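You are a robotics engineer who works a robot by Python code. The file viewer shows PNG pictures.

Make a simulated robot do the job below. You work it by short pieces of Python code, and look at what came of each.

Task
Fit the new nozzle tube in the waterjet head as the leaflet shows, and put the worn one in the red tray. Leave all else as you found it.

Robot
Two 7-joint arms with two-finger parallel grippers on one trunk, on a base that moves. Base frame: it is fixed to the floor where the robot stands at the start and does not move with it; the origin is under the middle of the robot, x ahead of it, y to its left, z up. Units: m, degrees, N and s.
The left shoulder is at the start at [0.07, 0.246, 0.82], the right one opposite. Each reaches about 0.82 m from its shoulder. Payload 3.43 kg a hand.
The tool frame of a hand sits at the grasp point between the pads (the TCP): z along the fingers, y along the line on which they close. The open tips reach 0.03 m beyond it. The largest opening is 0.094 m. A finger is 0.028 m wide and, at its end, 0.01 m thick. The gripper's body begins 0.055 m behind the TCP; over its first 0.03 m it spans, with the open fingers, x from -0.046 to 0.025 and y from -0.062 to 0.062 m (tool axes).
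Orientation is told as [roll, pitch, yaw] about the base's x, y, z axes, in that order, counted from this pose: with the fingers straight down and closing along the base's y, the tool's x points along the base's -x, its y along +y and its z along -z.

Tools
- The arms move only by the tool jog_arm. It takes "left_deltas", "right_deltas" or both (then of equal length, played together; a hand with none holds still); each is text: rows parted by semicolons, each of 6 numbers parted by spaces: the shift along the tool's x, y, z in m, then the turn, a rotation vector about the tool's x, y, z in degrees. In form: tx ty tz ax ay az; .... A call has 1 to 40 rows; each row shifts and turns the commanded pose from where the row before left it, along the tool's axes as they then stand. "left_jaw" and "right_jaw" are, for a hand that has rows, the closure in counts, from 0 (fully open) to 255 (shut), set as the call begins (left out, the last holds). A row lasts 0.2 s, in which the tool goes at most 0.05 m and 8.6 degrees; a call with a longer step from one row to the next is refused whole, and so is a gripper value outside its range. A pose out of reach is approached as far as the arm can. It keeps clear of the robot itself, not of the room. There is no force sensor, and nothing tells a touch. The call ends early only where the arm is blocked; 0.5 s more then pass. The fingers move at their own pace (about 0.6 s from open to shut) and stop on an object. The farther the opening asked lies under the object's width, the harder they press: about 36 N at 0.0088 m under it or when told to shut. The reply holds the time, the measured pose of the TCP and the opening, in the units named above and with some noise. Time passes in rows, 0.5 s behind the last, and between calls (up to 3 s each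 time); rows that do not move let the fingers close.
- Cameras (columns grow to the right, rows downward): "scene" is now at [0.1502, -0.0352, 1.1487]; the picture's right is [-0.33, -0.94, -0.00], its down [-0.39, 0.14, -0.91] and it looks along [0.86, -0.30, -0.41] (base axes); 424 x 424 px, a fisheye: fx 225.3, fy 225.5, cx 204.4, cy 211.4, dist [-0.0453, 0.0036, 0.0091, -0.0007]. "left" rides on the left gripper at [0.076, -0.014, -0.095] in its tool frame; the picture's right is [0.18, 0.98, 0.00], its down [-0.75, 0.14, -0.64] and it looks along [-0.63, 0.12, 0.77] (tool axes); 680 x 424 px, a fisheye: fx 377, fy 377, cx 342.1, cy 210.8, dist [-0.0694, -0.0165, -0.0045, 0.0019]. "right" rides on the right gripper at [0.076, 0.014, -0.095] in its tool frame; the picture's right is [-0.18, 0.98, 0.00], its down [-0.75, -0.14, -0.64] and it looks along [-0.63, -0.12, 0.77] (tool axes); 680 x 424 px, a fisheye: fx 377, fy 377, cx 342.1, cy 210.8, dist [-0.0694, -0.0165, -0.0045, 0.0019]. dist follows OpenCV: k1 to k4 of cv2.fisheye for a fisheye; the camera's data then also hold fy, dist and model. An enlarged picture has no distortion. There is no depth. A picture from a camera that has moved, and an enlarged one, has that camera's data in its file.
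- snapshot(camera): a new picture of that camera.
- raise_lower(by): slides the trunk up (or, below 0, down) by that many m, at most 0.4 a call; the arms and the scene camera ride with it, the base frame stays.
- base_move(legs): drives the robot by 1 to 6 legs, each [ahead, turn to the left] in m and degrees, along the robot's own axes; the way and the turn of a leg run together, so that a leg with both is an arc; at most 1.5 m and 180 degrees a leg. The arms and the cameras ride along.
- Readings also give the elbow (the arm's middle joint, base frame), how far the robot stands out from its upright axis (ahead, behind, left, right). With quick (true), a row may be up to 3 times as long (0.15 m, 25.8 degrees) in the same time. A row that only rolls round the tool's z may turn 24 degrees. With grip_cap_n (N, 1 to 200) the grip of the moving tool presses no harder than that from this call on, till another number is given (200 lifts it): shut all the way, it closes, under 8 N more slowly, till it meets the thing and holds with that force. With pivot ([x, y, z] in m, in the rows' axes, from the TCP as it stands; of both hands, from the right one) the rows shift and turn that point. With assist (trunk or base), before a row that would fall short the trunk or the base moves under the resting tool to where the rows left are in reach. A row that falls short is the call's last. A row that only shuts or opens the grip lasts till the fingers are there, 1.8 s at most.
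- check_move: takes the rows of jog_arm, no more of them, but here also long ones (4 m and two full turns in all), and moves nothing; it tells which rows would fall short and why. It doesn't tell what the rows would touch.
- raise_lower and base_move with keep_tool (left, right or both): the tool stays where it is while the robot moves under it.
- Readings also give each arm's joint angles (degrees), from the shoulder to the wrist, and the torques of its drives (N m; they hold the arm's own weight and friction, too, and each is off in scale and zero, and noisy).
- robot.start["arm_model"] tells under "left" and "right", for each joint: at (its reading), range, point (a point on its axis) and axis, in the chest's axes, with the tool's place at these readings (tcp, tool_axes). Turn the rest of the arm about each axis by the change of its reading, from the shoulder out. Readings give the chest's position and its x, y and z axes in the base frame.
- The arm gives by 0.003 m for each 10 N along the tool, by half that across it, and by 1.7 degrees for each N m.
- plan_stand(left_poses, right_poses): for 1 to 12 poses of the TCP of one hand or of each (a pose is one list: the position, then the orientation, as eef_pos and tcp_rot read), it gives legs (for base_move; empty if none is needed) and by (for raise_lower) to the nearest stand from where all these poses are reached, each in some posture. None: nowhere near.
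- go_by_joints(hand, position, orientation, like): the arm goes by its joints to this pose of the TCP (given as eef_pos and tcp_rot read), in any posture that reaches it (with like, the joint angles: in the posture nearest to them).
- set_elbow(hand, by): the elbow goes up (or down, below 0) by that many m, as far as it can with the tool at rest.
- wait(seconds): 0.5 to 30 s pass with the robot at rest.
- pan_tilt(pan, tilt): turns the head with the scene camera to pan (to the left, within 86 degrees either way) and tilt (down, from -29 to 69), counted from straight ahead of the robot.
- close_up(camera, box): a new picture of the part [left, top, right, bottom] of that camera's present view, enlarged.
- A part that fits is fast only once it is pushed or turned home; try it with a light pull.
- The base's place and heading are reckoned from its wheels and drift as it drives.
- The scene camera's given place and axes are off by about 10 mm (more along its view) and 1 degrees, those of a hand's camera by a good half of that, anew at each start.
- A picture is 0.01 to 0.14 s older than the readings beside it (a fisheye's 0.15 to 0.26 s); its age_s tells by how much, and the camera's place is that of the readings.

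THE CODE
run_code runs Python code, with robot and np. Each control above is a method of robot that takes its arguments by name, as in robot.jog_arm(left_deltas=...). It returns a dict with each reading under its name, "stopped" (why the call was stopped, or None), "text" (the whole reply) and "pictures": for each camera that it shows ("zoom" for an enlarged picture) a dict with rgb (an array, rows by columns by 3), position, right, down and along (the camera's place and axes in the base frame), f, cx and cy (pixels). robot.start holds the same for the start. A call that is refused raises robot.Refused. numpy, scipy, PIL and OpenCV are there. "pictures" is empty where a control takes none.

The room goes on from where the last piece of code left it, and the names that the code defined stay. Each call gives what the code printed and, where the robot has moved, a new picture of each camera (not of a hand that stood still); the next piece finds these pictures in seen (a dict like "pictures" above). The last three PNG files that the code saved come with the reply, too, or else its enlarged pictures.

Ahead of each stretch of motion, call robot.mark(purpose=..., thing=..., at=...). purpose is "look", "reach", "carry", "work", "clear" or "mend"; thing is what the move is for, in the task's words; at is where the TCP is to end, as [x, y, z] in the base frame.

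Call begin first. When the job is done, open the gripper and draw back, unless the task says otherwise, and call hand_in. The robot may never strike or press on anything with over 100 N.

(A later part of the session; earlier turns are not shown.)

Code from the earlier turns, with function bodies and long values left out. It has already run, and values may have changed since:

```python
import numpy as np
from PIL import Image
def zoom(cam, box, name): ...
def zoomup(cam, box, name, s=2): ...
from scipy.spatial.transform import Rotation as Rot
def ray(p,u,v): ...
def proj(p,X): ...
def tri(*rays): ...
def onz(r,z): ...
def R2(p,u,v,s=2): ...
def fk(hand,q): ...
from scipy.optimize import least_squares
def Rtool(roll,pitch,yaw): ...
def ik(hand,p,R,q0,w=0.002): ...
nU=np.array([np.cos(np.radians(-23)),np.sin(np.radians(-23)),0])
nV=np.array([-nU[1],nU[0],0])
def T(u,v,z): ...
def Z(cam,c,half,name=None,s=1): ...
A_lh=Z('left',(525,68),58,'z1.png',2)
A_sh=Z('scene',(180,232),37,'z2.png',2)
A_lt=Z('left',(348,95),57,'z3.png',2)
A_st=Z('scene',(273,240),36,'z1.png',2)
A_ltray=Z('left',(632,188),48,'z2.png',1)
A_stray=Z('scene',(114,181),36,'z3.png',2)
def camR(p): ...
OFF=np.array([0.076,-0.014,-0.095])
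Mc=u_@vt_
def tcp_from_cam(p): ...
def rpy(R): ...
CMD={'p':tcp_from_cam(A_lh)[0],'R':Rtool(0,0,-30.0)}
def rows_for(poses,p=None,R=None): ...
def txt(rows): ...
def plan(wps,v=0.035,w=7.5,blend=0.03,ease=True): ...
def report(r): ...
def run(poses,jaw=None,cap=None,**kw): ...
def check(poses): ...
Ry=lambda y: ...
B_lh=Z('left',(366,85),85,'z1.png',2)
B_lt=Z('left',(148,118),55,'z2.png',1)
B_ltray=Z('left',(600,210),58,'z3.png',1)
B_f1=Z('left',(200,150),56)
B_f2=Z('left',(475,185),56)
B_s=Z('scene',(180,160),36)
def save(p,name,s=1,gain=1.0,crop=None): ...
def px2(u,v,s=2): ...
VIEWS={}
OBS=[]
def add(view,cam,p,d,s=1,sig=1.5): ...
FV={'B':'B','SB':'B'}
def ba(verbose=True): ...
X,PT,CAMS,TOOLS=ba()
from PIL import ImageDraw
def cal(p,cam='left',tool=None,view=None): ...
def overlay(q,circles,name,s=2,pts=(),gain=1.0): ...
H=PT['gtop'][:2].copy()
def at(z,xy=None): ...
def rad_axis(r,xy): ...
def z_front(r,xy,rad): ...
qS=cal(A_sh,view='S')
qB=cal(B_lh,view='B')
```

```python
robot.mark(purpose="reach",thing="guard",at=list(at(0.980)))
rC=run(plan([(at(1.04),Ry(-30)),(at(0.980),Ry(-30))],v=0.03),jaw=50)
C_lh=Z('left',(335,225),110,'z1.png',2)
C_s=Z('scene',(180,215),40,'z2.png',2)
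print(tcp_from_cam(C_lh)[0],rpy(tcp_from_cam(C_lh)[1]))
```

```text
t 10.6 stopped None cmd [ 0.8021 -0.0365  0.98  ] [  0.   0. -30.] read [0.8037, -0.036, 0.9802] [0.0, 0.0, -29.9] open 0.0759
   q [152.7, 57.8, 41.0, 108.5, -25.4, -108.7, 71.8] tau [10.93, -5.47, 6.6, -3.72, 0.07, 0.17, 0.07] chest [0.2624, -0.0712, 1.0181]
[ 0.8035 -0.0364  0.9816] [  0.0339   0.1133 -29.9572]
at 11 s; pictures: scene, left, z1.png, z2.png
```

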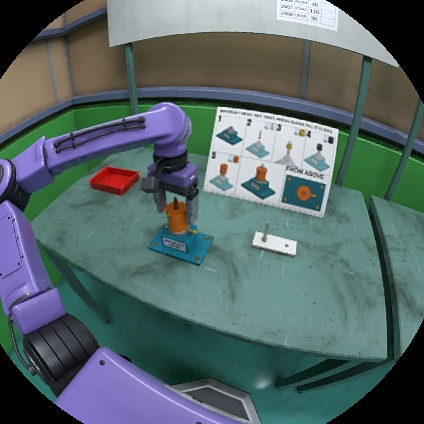

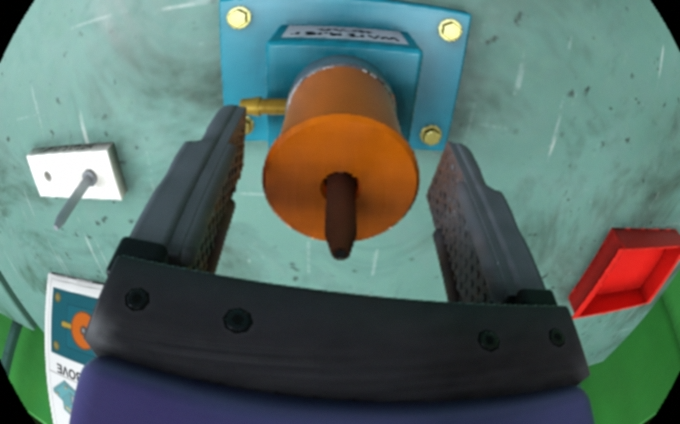

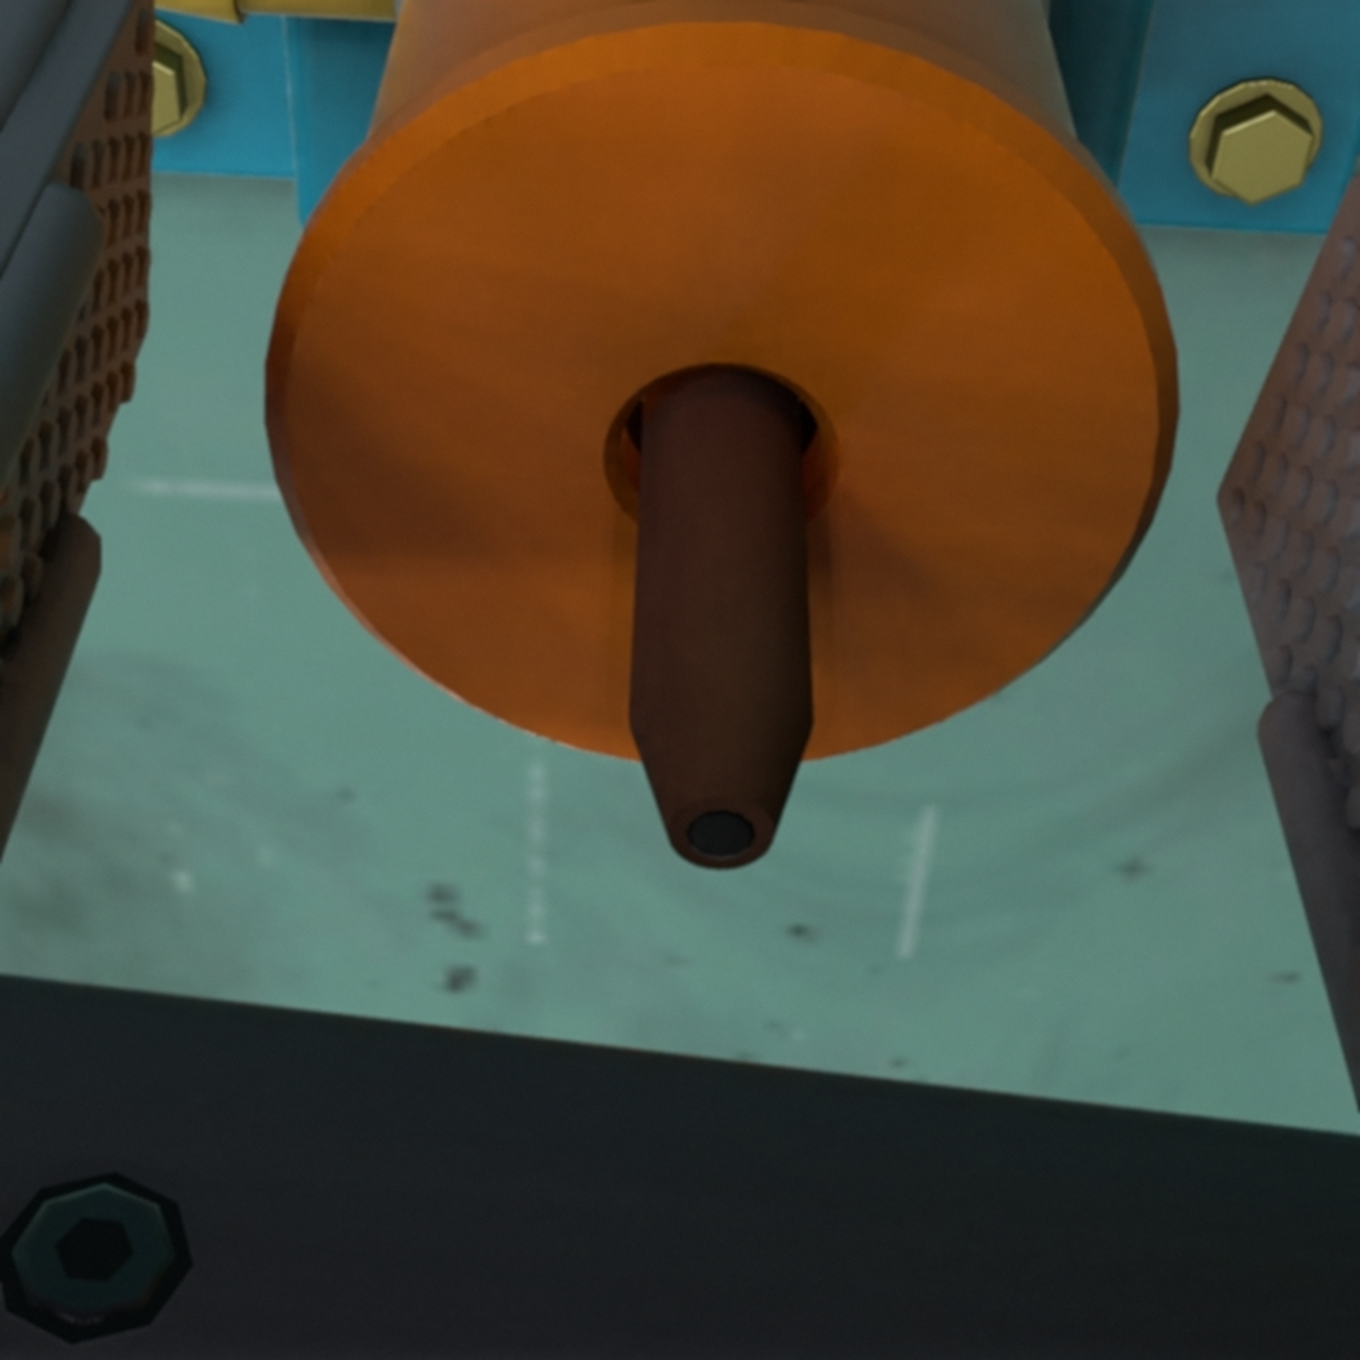

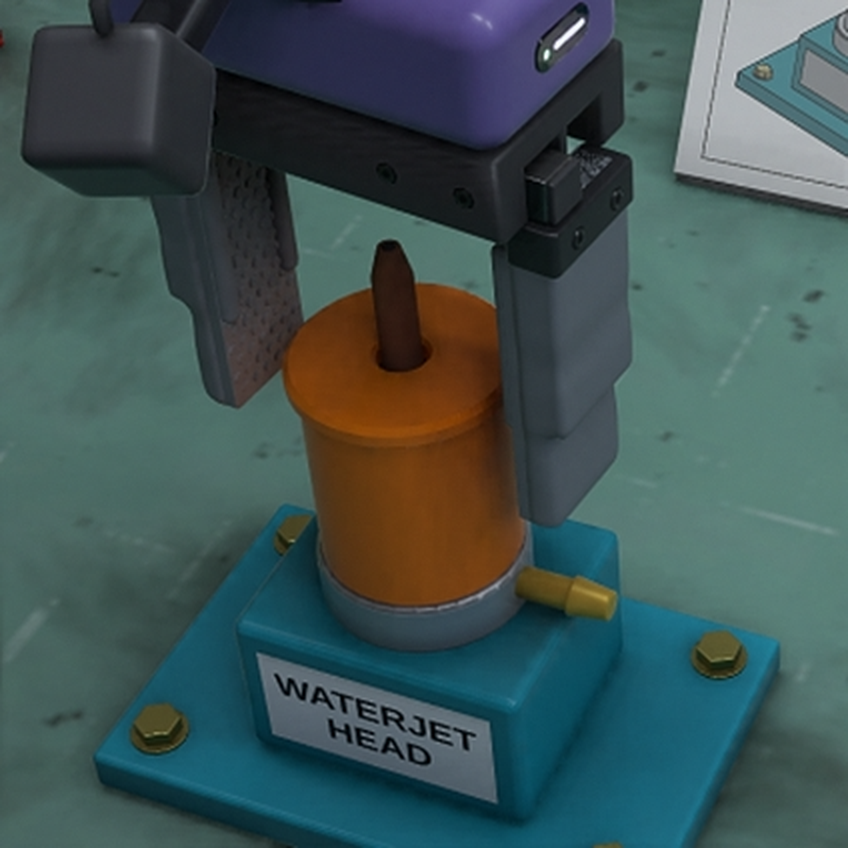

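```python
C_b=Z('left',(345,40),125,'z1.png',2)
C_t=Z('left',(75,180),56,'z2.png',1)
C_tray=Z('left',(622,272),57,'z3.png',1)
```

```text
at 11 s; pictures: z1.png, z2.png, z3.png
```

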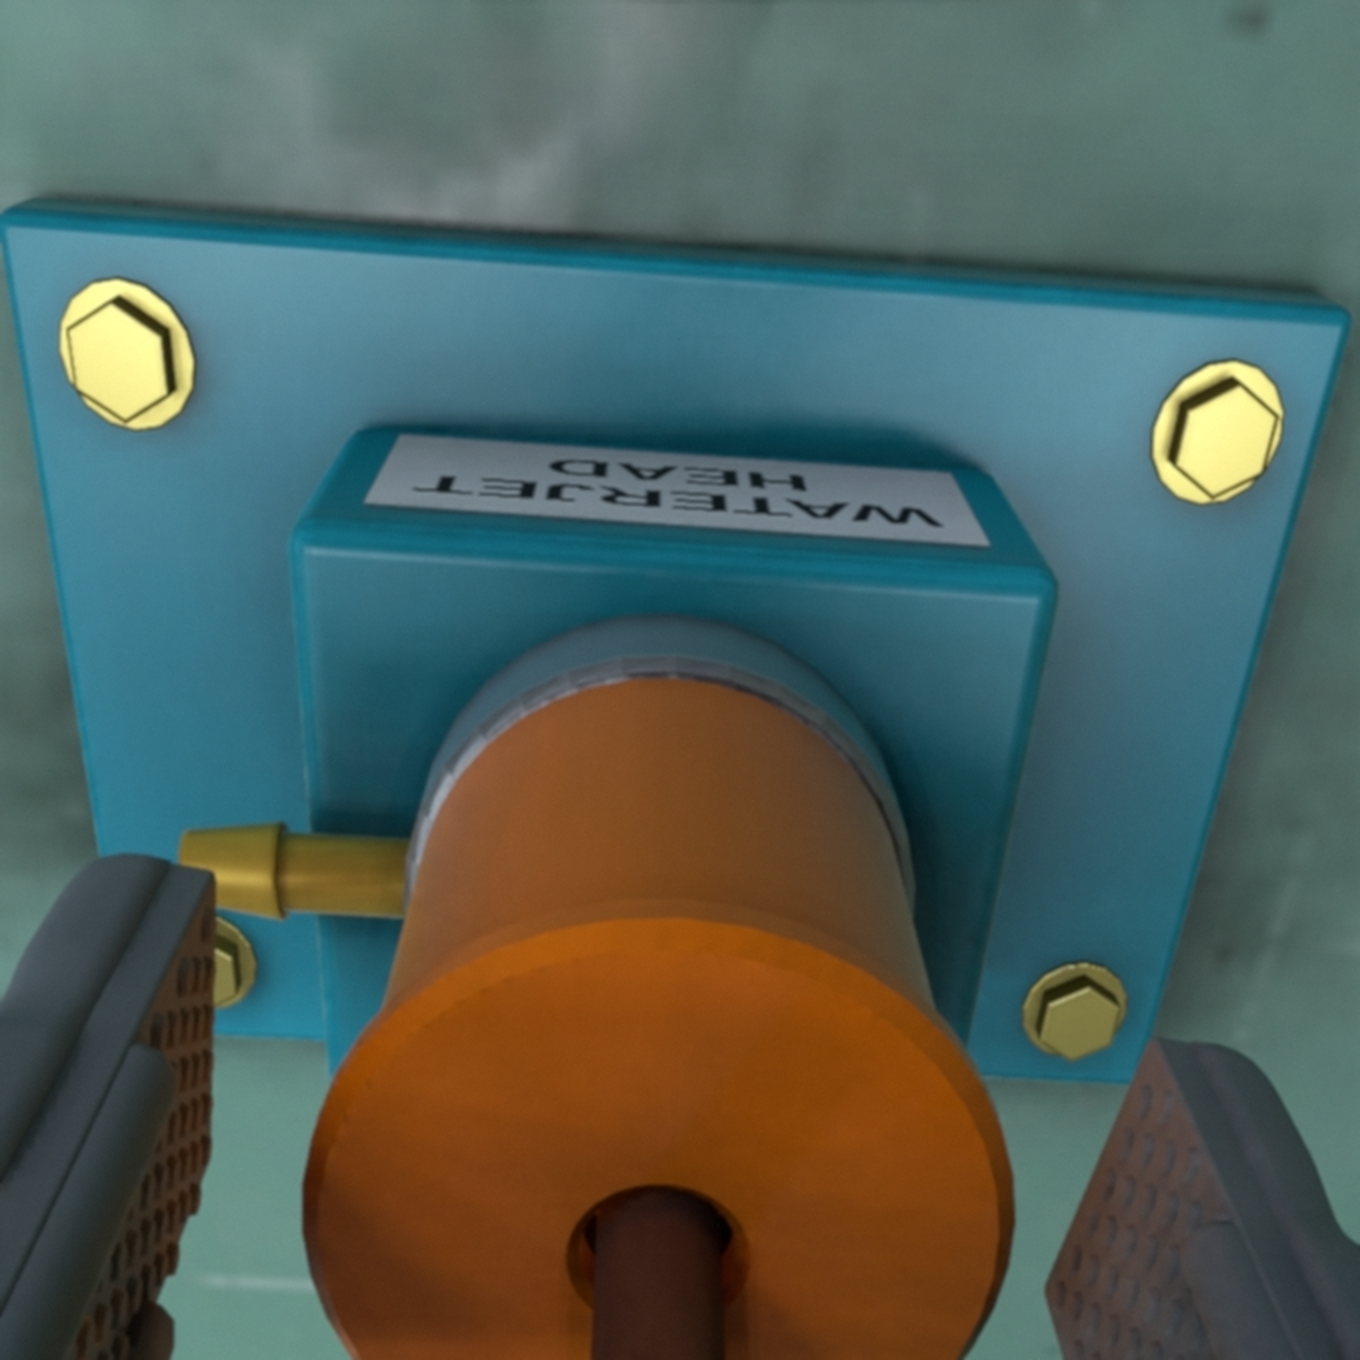

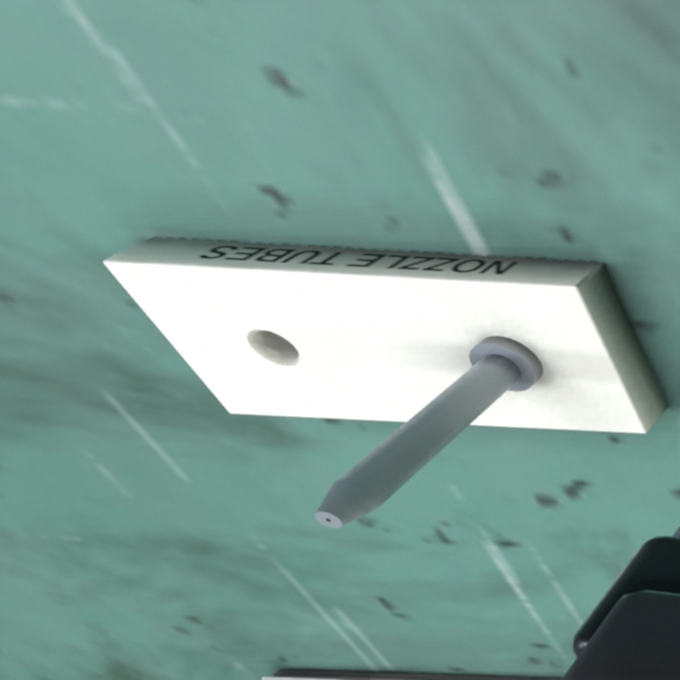

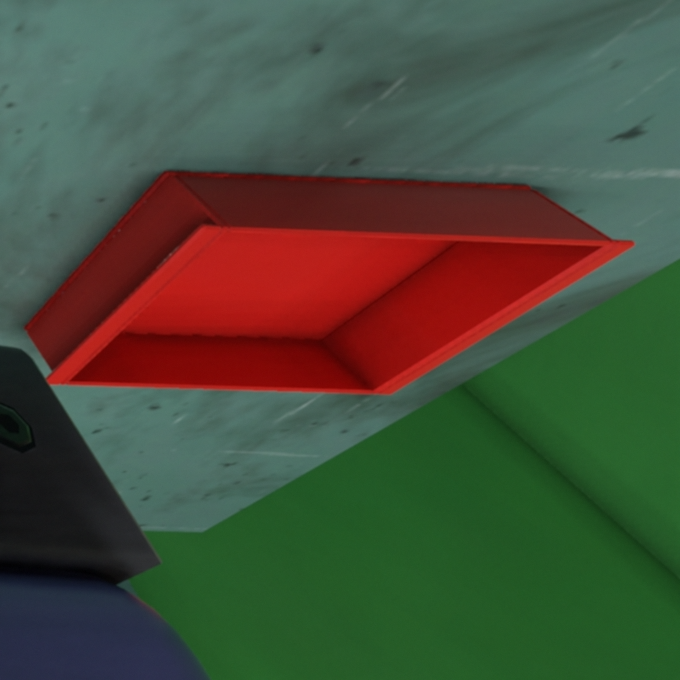

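```python
add('C','left',C_lh,{'tip':(721,833),'gtop':(721,454),'bBL':(1263,157)},2)
add('C','left',C_b,{'bFR':(119,361),'bFL':(1226,441)},2)
add('C','left',C_t,{'ntip':(328,520),'hole':(273,347),'hFR':(103,262),'hFL':(576,286),'hBR':(230,413),'hBL':(645,433)})
add('C','left',C_tray,{'tFR':(202,225),'tFL':(635,242),'tBL':(389,395),'tBR':(46,383),'tFRb':(163,171)})
X,PT,CAMS,TOOLS=ba()
P,R=TOOLS['C']; print('tool',P,rpy(R)); print('gtop in tool',R.T@(PT['gtop']-P),'tip',R.T@(PT['tip']-P))
for v in 'ABC': print(v,TOOLS[v][0])
```

```text
cost 17.20335113146895 hand mm [-0.907  -0.7158  0.1072] sd [0.716  0.4562 1.042 ] deg [-0.3203  0.1658 -0.1621] sd [0.2129 0.1453 0.1236]
scene [-4.6781  9.4947 10.9265] [-0.5055 -0.9362  0.0905] fing [-0.2212  0.6347 -0.0368]
A [ 0.08 -0.13  0.39] [ 0.02 -0.01 -0.04]
S [ 0.04 -0.2   0.01] [-0.01 -0.   -0.01]
B [ 0.05 -0.06 -1.  ] [ 0.01 -0.01 -0.  ]
SB [-0.04  0.2  -0.02] [0.01 0.   0.01]
C [-0.14  0.18  0.64] [-0.02  0.01  0.04]
bBL [0.8608 0.0063 0.8651] [1.1 0.7 1.3]
bBR [ 0.8126 -0.1085  0.8651] [1.1 0.7 1.3]
bFL [0.7924 0.035  0.8651] [0.9 0.8 1.3]
bFR [ 0.7443 -0.0798  0.8651] [0.9 0.7 1.3]
gtop [ 0.8025 -0.0367  0.9755] [0.7 0.5 1.2]
hBL [ 0.8294 -0.2435  0.8628] [1.2 0.8 1.4]
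hBR [ 0.7833 -0.3541  0.8628] [1.4 1.  1.4]
hFL [ 0.7836 -0.2245  0.8628] [1.1 0.7 1.4]
hFR [ 0.7377 -0.335   0.8628] [1.3 0.9 1.4]
hole [ 0.7712 -0.3191  0.8629] [1.3 0.9 1.4]
ntip [ 0.7959 -0.2597  0.9284] [1.  0.7 1.3]
tBL [1.2119 0.315  0.8813] [3.6 2.9 2.4]
tBR [1.1408 0.1419 0.8813] [3.1 1.8 2.4]
tFL [1.1    0.3594 0.8812] [3.  3.  2.4]
tFR [1.0289 0.1866 0.8812] [2.4 1.8 2.4]
tFRb [1.0333 0.1944 0.8479] [3.3 2.4 3.1]
tip [ 0.8025 -0.0367  1.0059] [0.7 0.5 1.1]
[('A', 'tip', np.float64(0.47)), ('A', 'bFL', np.float64(0.72)), ('A', 'bBR', np.float64(0.82)), ('A', 'tBL', np.float64(0.36)), ('A', 'tBR', np.float64(0.59)), ('A', 'tFRb', np.float64(0.53)), ('S', 'tip', np.float64(0.55)), ('S', 'gtop', np.float64(0.4)), ('S', 'bBR', np.float64(0.4)), ('S', 'tFR', np.float64(0.6)), ('S', 'tFL', np.float64(0.66)), ('S', 'tBR', np.float64(0.45)), ('S', 'tFRb', np.float64(0.41)), ('B', 'hFL', np.float64(0.52)), ('B', 'tFL', np.float64(0.61)), ('B', 'tBL', np.float64(0.4)), ('B', 'tBR', np.float64(0.36)), ('B', 'tFRb', np.float64(0.37)), ('SB', 'F++', np.float64(0.47)), ('SB', 'F-+', np.float64(0.51)), ('C', 'tFR', np.float64(0.52)), ('C', 'tBL', np.float64(1.13)), ('C', 'tFRb', np.float64(0.65))]
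tool [ 0.8034 -0.0362  0.9822] [  0.0098   0.1094 -29.9182]
gtop in tool [ 0.0005 -0.0009  0.0067] tip [ 0.0005 -0.0008 -0.0237]
A [ 0.6734 -0.2552  1.2292]
B [ 0.7839 -0.0524  1.1107]
C [ 0.8034 -0.0362  0.9822]
at 11 s; pictures: none, as the robot has not moved
```

```python
CMD['p']=np.array([0.8033,-0.0362,0.9818])
H=PT['gtop'][:2].copy(); ZT=0.849
def cnt(o): return int(round(np.clip(255*(1-o/0.0942),0,255)))
ZG=0.9818
robot.mark(purpose="reach",thing="guard",at=list(at(ZG)))
r=run([(at(ZG),Ry(-30))]*3,jaw=cnt(0.043))
D0=Z('left',(335,200),110)
robot.mark(purpose="work",thing="guard",at=list(at(ZG+0.02)))
r=run([(at(ZG+d),Ry(-30)) for d in (0.003,0.007,0.011,0.015,0.02)])
D1=Z('left',(335,200),110,'z1.png')
D1s=Z('scene',(180,215),40,'z2.png',2)
save(D0,'z3.png')
```

```text
t 11.5 stopped None cmd [ 0.8025 -0.0367  0.9818] [  0.   0. -30.] read [0.8034, -0.0361, 0.9813] [-0.1, 0.0, -29.9] open 0.0526
   q [152.8, 57.9, 41.0, 108.7, -25.4, -108.6, 71.8] tau [10.65, -5.7, 6.55, -3.24, 0.21, -0.24, 0.03] chest [0.2626, -0.0715, 1.0181]
t 12.9 stopped None cmd [ 0.8025 -0.0367  1.0018] [  0.   0. -30.] read [0.8026, -0.0386, 1.0001] [0.0, 0.0, -29.9] open 0.0526
   q [154.8, 56.2, 40.9, 106.7, -21.9, -111.0, 72.0] tau [11.24, -6.56, 6.65, -4.33, 0.22, 0.02, 0.03] chest [0.2622, -0.0713, 1.0181]
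at 13 s; pictures: scene, left, z1.png, z2.png, z3.png
```

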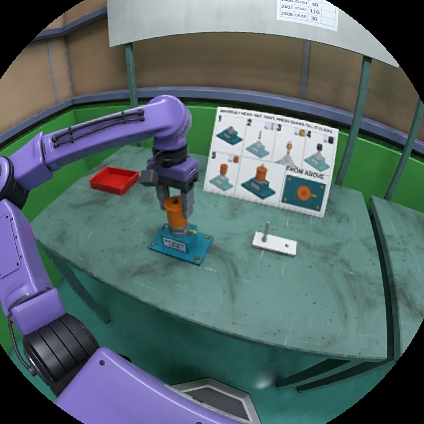

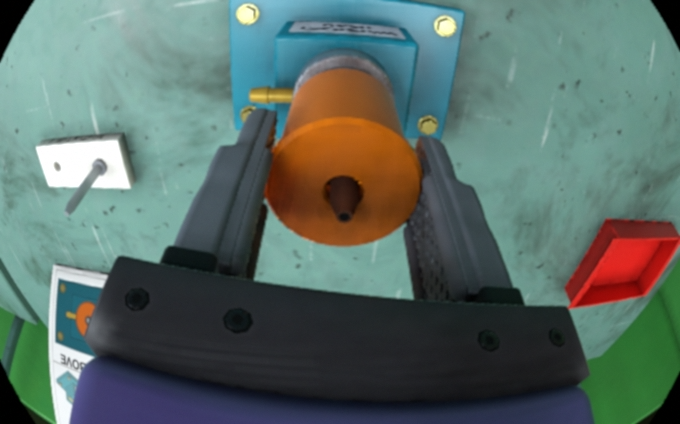

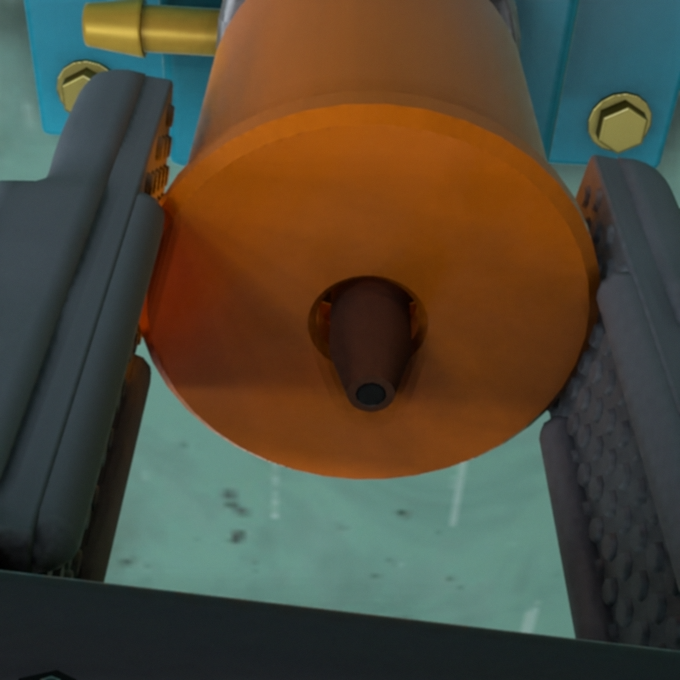

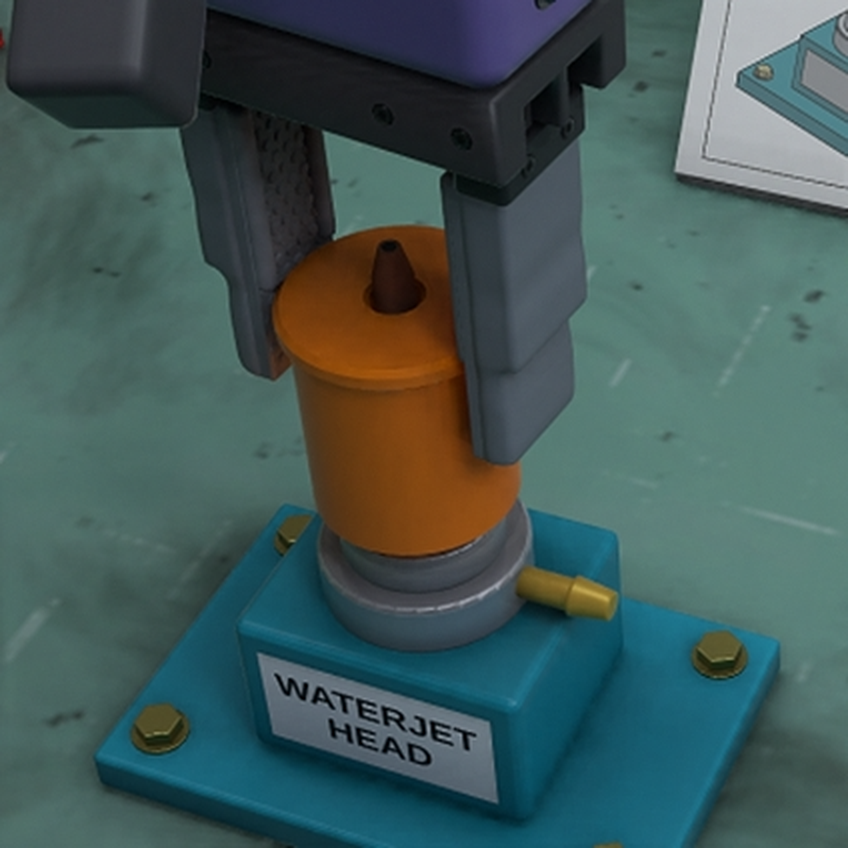

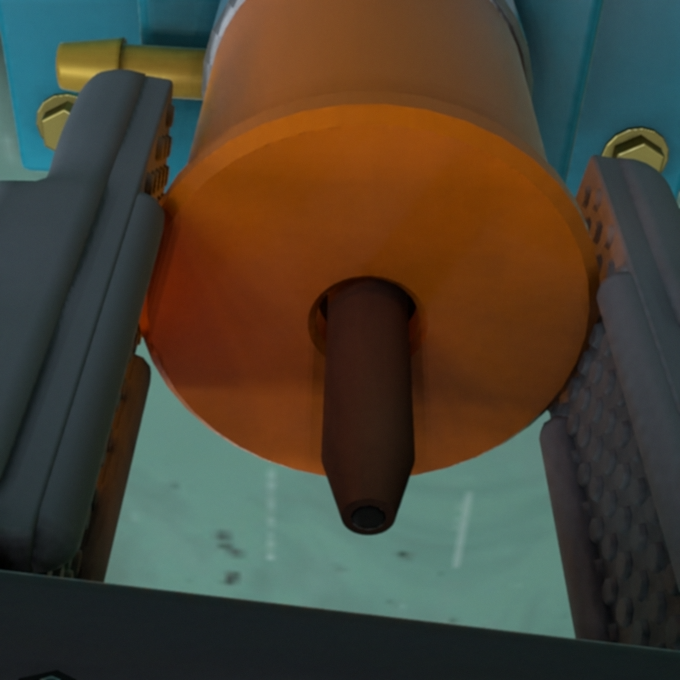

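```python
qA=cal(A_lt,view='A');qB=cal(B_lt,view='B');qC=cal(C_t,view='C')
print(tri(R2(qA,510,358),ray(qB,281,216),ray(qC,272,195)))
print(tri(R2(qA,1099,457),ray(qB,566,259),ray(qC,566,234)))
print(tri(R2(qA,1160,524),ray(qB,598,293),ray(qC,604,264)))
qS=cal(A_sh,view='S')
print('guard bottom',z_front(R2(qS,415,428),H,0.0245))
print([ (k,(PT[k]@nU).round(3),(PT[k]@nV).round(3)) for k in ('gtop','ntip','bFL','bFR','hFL','tFR','tBL')])
PG=T(0.77,0.50,0)[:2]; PN=T(0.77,0.41,0)[:2]; PC=T(0.71,0.13,0)[:2]
print(PG,PN,PC)
ps=plan([(at(1.095),Ry(-30)),(at(1.085,H+(PG-H)*0.25),Ry(-30)),(at(0.97,PG),Ry(-30)),(at(0.915,PG),Ry(-30))],v=0.035,blend=0.02)
for p,_ in ps: print(p)
check(ps)
```

```text
(array([ 0.7397, -0.2914,  0.8495]), [0.0002, 0.0001, 0.0001])
(array([ 0.7738, -0.2281,  0.8489]), [0.0001, 0.0002, 0.0002])
(array([ 0.7835, -0.2234,  0.8514]), [0.0004, 0.0008, 0.0005])
guard bottom 0.9194217004607335
[('gtop', np.float64(0.753), np.float64(0.28)), ('ntip', np.float64(0.834), np.float64(0.072)), ('bFL', np.float64(0.716), np.float64(0.342)), ('bFR', np.float64(0.716), np.float64(0.217)), ('hFL', np.float64(0.809), np.float64(0.1)), ('tFR', np.float64(0.874), np.float64(0.574)), ('tBL', np.float64(0.992), np.float64(0.763))]
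[0.9042 0.1594] [0.869  0.0765] [ 0.7044 -0.1578]
[ 0.8025 -0.0367  1.0193]
[ 0.8025 -0.0367  1.0543]
[ 0.8036 -0.0344  1.0863]
[ 0.8157 -0.0111  1.0898]
[0.8309 0.018  1.0797]
[0.8442 0.0438 1.0604]
[0.8575 0.0693 1.0404]
[0.8707 0.0949 1.0205]
[0.8839 0.1204 1.0005]
[0.8971 0.1459 0.9805]
[0.9041 0.1593 0.9534]
[0.9042 0.1594 0.9272]
[0.9042 0.1594 0.915 ]
13 rows: every row is in reach
at 13 s; pictures: scene
```

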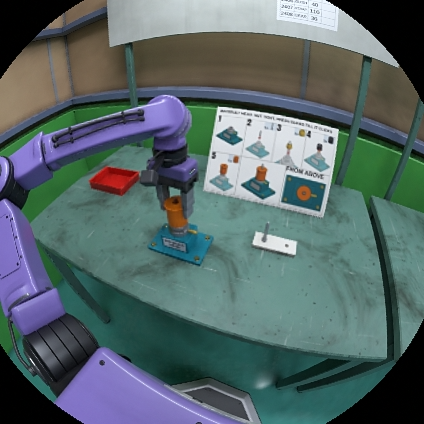

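```python
ZT=0.8492
PG=T(0.735,0.50,0)[:2]; PN=T(0.765,0.41,0)[:2]
ZGP=ZT+0.0622
ps=plan([(at(1.10),Ry(-30)),(at(1.09,H+(PG-H)*0.3),Ry(-30)),(at(0.98,PG),Ry(-30)),(at(ZGP+0.004,PG),Ry(-30))],v=0.035,blend=0.02)+[(at(ZGP+0.001,PG),Ry(-30)),(at(ZGP-0.0005,PG),Ry(-30))]
check(ps)
robot.mark(purpose="carry",thing="guard",at=list(at(ZGP,PG)))
r=run(ps)
E1=Z('left',(335,170),140,'z1.png')
Es=Z('scene',(180,225),36,'z2.png',2)
u,v=proj(cal(seen['scene'] if False else robot.snapshot(camera='scene')['pictures']['scene'],'scene'),at(0.88,PG))
E2=Z('scene',(u,v),36,'z3.png',2)
```

```text
16 rows: every row is in reach
t 16.4 stopped None cmd [0.8719 0.1731 0.9109] [  0.   0. -30.] read [0.8719, 0.1724, 0.9109] [0.0, 0.0, -29.9] open 0.0526
   q [154.0, 95.8, 42.8, 102.5, -39.7, -137.2, 60.9] tau [6.65, -11.75, 6.72, 0.04, 0.13, 0.22, 0.05] chest [0.2621, -0.0717, 1.0194]
at 16 s; pictures: scene, left, z1.png, z2.png, z3.png
```

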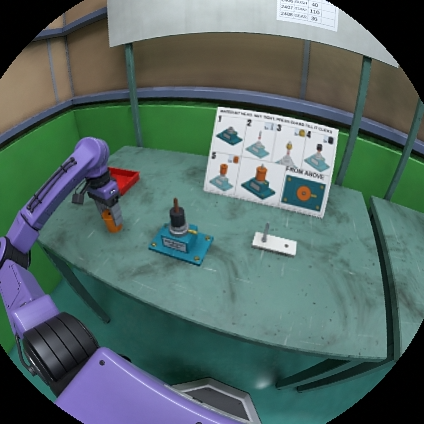

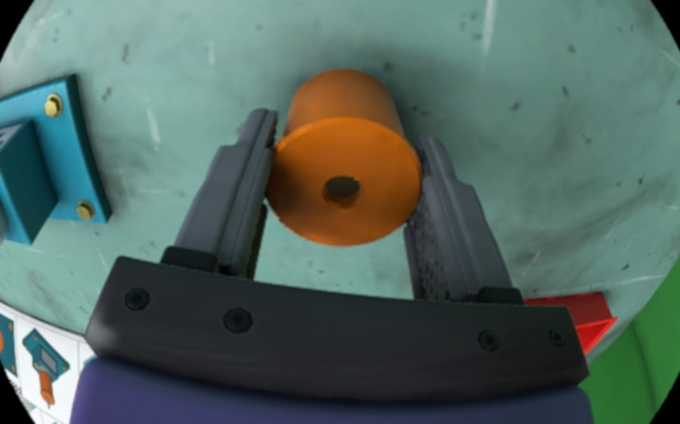

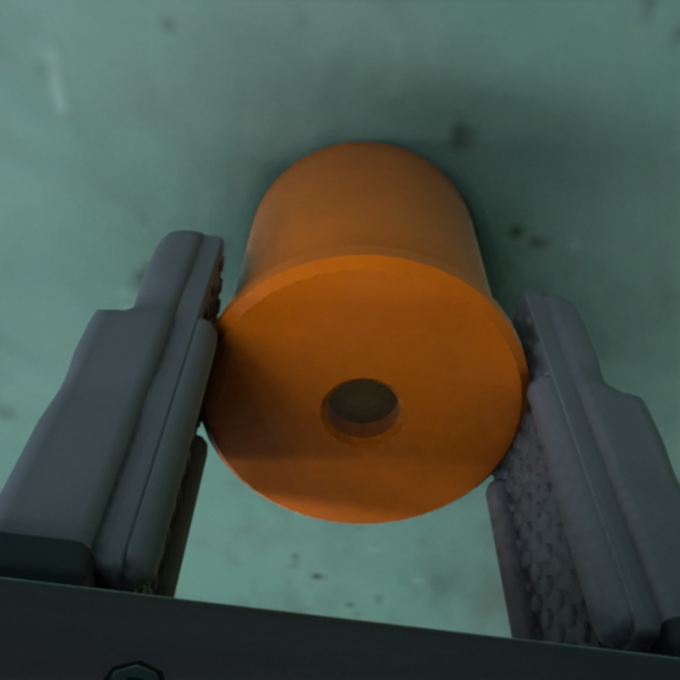

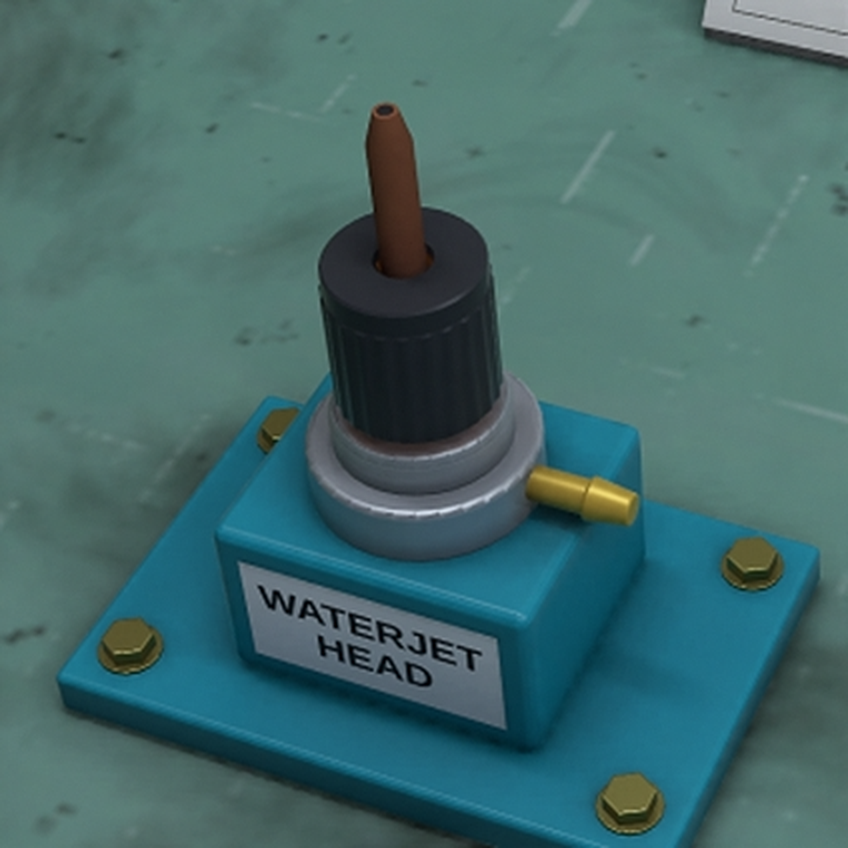

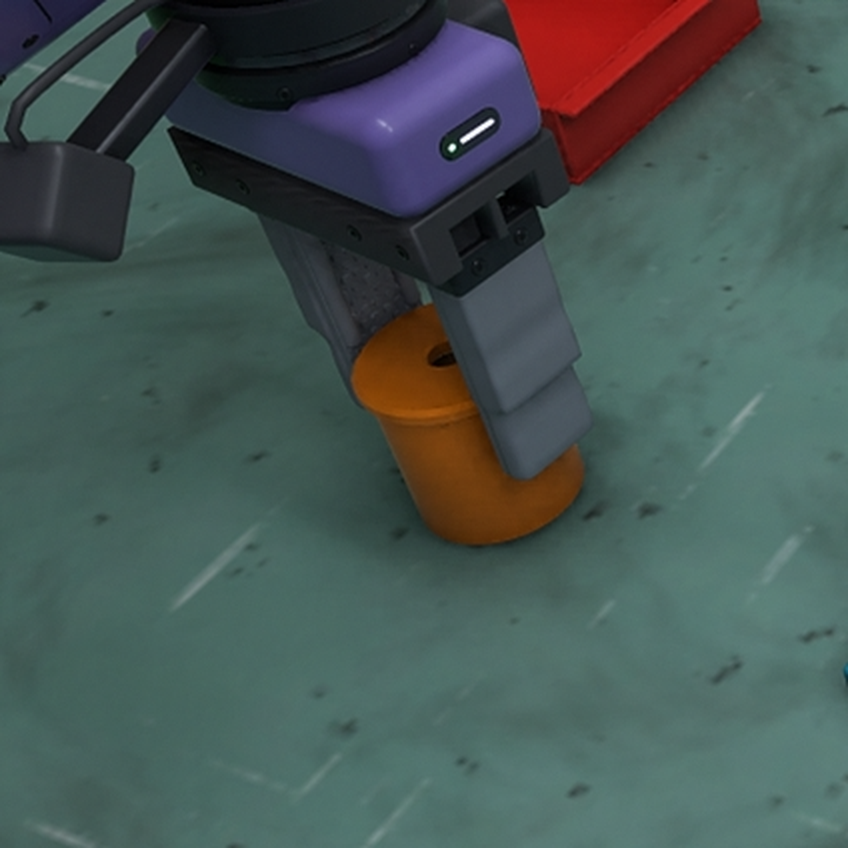

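```python
def reg(q,obs,s=2):
    """shift the picture's principal point so that known points land on their pixels"""
    e=np.mean([np.array(px2(*uv,s))-proj(q,P) for P,uv in obs],axis=0); q=dict(q); q['cx']+=e[0]; q['cy']+=e[1]; print('reg',e); return q
qE=reg(cal(Es,'scene'),[(PT['tip'],(386,110)),(PT['bFL'],(129,637)),(PT['bBR'],(753,555)),(PT['bFR'],(631,793))])
for uv in [(319,270),(489,252),(404,260),(326,350),(499,340),(333,430),(513,420)]: print(uv,rad_axis(R2(qE,*uv),H))
print('nut bottom',z_front(R2(qE,415,443),H,0.018),'step top',z_front(R2(qE,425,461),H,0.0195),'step bottom',z_front(R2(qE,425,493),H,0.0195))
overlay(qE,[(at(0.967),0.0172),(at(0.931),0.018)],'z1.png')
print(r['text'])
```

```text
reg [ 2.1717 -1.6605]
(319, 270) (np.float64(0.017409975567745255), np.float64(0.9680189513871418))
(489, 252) (np.float64(0.017398963988713257), np.float64(0.967386113981777))
(404, 260) (np.float64(5.8807351405157077e-05), np.float64(0.9673358988945063))
(326, 350) (np.float64(0.018445311021380213), np.float64(0.9461040153424671))
(499, 340) (np.float64(0.017786708038170274), np.float64(0.9428281176341717))
(333, 430) (np.float64(0.01953839666089513), np.float64(0.9229747002234979))
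(513, 420) (np.float64(0.01922347423603369), np.float64(0.919071075546432))
nut bottom 0.9323909298618362 step top 0.9284071797635425 step bottom 0.9189313394832289
time: 16.4
left_eef_pos: [0.8719, 0.1724, 0.9109]
left_tcp_rot: [0.0, 0.0, -29.9]
left_opening: 0.0526
left_joint angles: [154.0, 95.8, 42.8, 102.5, -39.7, -137.2, 60.9]
left_joint torques: [6.65, -11.75, 6.72, 0.04, 0.13, 0.22, 0.05]
left_elbow: [0.6017, 0.3496, 1.002]
right_eef_pos: [0.4249, -0.6354, 1.2252]
right_tcp_rot: [0.1, 0.1, -30.1]
right_opening: 0.0939
right_joint angles: [169.5, -1.9, -32.6, 67.1, 56.2, -132.6, 18.8]
right_joint torques: [6.62, -4.64, -0.6, -4.96, 0.0, 0.07, -0.01]
right_elbow: [0.2632, -0.3629, 1.3008]
left joints allow a turn about the tool's z of: [230.0, -110.0]
trunk travel left (down, up): [-0.599, 0.241]
robot x, y, heading: [0.2612, -0.0735, -30.1]
stands out: [0.475, 0.272, 0.604, 0.469]
chest position: [0.2621, -0.0717, 1.0194]
chest axes: [[0.8661, -0.4999, 0.0], [0.4999, 0.8661, -0.0001], [0.0001, 0.0, 1.0]]
head pan, tilt: [27.9, 40.0]
at 16 s; pictures: z1.png
```

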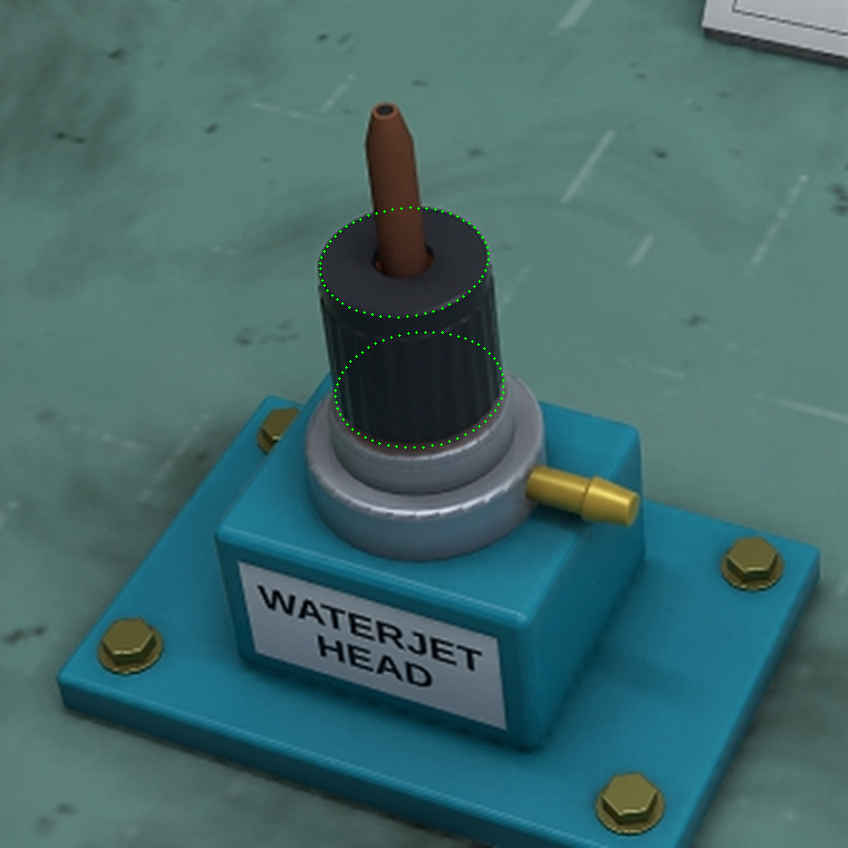

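```python
def with_yaw(ps,y0,y1,i0=0,i1=None):
    n=len(ps); i1=n if i1 is None else i1; m=i1-i0
    wt=np.ones(m); wt[0]=0.5; wt[-1]=0.5; c=np.r_[np.zeros(i0),np.cumsum(wt)/wt.sum(),np.ones(n-i1)]
    print('max yaw step',abs(y1-y0)/wt.sum())
    return [(p,Ry(y0+(y1-y0)*f)) for (p,_),f in zip(ps,c)]
ZN=0.970; Y0=-255
ps=plan([(at(0.965,PG),Ry(-30)),(at(1.055,H+(PG-H)*0.4),Ry(-30)),(at(1.055),Ry(-30)),(at(ZN),Ry(-30))],v=0.025,blend=0.025)
ps=with_yaw(ps,-30,Y0,2,len(ps)-1)
for p,R in ps: print(p,rpy(R).round(0)[2],np.linalg.norm(p[:2]-H).round(3))
c=check(ps)
ps2=[(at(ZN),Ry(Y0+20*i)) for i in range(1,17)]
c=check(ps+ps2)
```

```text
max yaw step 17.307692307692307
[0.8719 0.1731 0.9233] -30.0 0.221
[0.8718 0.1725 0.9479] -30.0 0.22
[0.8691 0.1645 0.9683] -39.0 0.212
[0.8634 0.1472 0.9835] -56.0 0.194
[0.8569 0.1277 0.9974] -73.0 0.173
[0.8505 0.1082 1.0114] -91.0 0.153
[0.844  0.0887 1.0254] -108.0 0.132
[0.8375 0.0692 1.0393] -125.0 0.111
[0.8308 0.0488 1.0506] -142.0 0.09
[0.8234 0.0265 1.0549] -160.0 0.067
[0.8156 0.003  1.055 ] -177.0 0.042
[ 0.808  -0.02    1.0543] 166.0 0.018
[ 0.8034 -0.0339  1.0441] 148.0 0.003
[ 0.8025 -0.0367  1.0222] 131.0 0.0
[ 0.8025 -0.0367  0.9973] 114.0 0.0
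[ 0.8025 -0.0367  0.9787] 105.0 0.0
[ 0.8025 -0.0367  0.97  ] 105.0 0.0
17 rows: every row is in reach
33 rows: every row is in reach
at 16 s; pictures: scene
```

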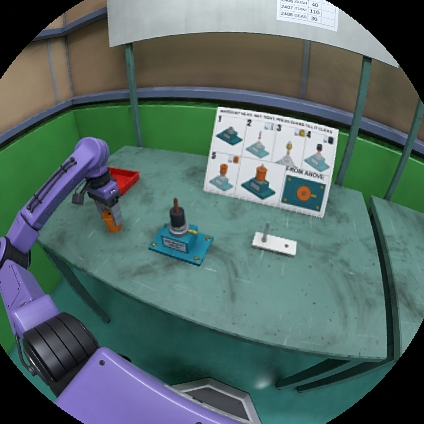

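```python
robot.mark(purpose="clear",thing="guard",at=list(at(0.965,PG)))
r=run([(CMD['p'],CMD['R'])],jaw=cnt(0.072))
G_rel=Z('left',(335,170),140)
robot.mark(purpose="reach",thing="nut",at=list(at(ZN)))
r=run(ps,quick=True); print(r['text'])
F_l=Z('left',(335,200),100,'z1.png',2)
F_b=Z('left',(345,40),125,'z2.png',2)
F_s=Z('scene',(180,215),40,'z3.png',2)
```

```text
t 17.0 stopped None cmd [0.8719 0.1731 0.9109] [  0.   0. -30.] read [0.8719, 0.1725, 0.9104] [0.0, 0.0, -29.9] open 0.0714
   q [154.0, 95.8, 42.8, 102.6, -39.7, -137.1, 60.8] tau [7.85, -12.45, 7.5, 0.22, 0.16, 0.04, 0.13] chest [0.2621, -0.0717, 1.0193]
t 20.9 stopped None cmd [ 0.8025 -0.0367  0.97  ] [  0.   0. 105.] read [0.8011, -0.0373, 0.9679] [-0.1, -0.1, 104.7] open 0.0714
   q [97.9, 67.1, 103.8, 110.1, -26.1, -139.4, -126.7] tau [11.66, -0.16, 7.27, -1.5, 0.03, 0.15, 0.02] chest [0.2628, -0.0723, 1.0211]
time: 20.9
left_eef_pos: [0.8011, -0.0373, 0.9679]
left_tcp_rot: [-0.1, -0.1, 104.7]
left_opening: 0.0714
left_joint angles: [97.9, 67.1, 103.8, 110.1, -26.1, -139.4, -126.7]
left_joint torques: [11.66, -0.16, 7.27, -1.5, 0.03, 0.15, 0.02]
left_elbow: [0.6895, 0.2597, 1.0477]
right_eef_pos: [0.4248, -0.6355, 1.225]
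right_tcp_rot: [0.1, 0.1, -30.1]
right_opening: 0.0939
right_joint angles: [169.6, -2.0, -32.6, 67.6, 55.8, -132.0, 18.3]
right_joint torques: [6.36, -3.92, -0.6, -5.19, 0.06, -0.02, 0.01]
right_elbow: [0.2618, -0.3652, 1.3031]
left joints allow a turn about the tool's z of: [60.0, -350.0]
trunk travel left (down, up): [-0.599, 0.241]
robot x, y, heading: [0.2612, -0.0735, -30.1]
stands out: [0.541, 0.272, 0.573, 0.469]
chest position: [0.2628, -0.0723, 1.0211]
chest axes: [[0.8661, -0.4999, -0.0001], [0.4999, 0.8661, 0.0001], [0.0001, -0.0001, 1.0]]
head pan, tilt: [27.9, 40.0]
at 21 s; pictures: scene, left, z1.png, z2.png, z3.png
```

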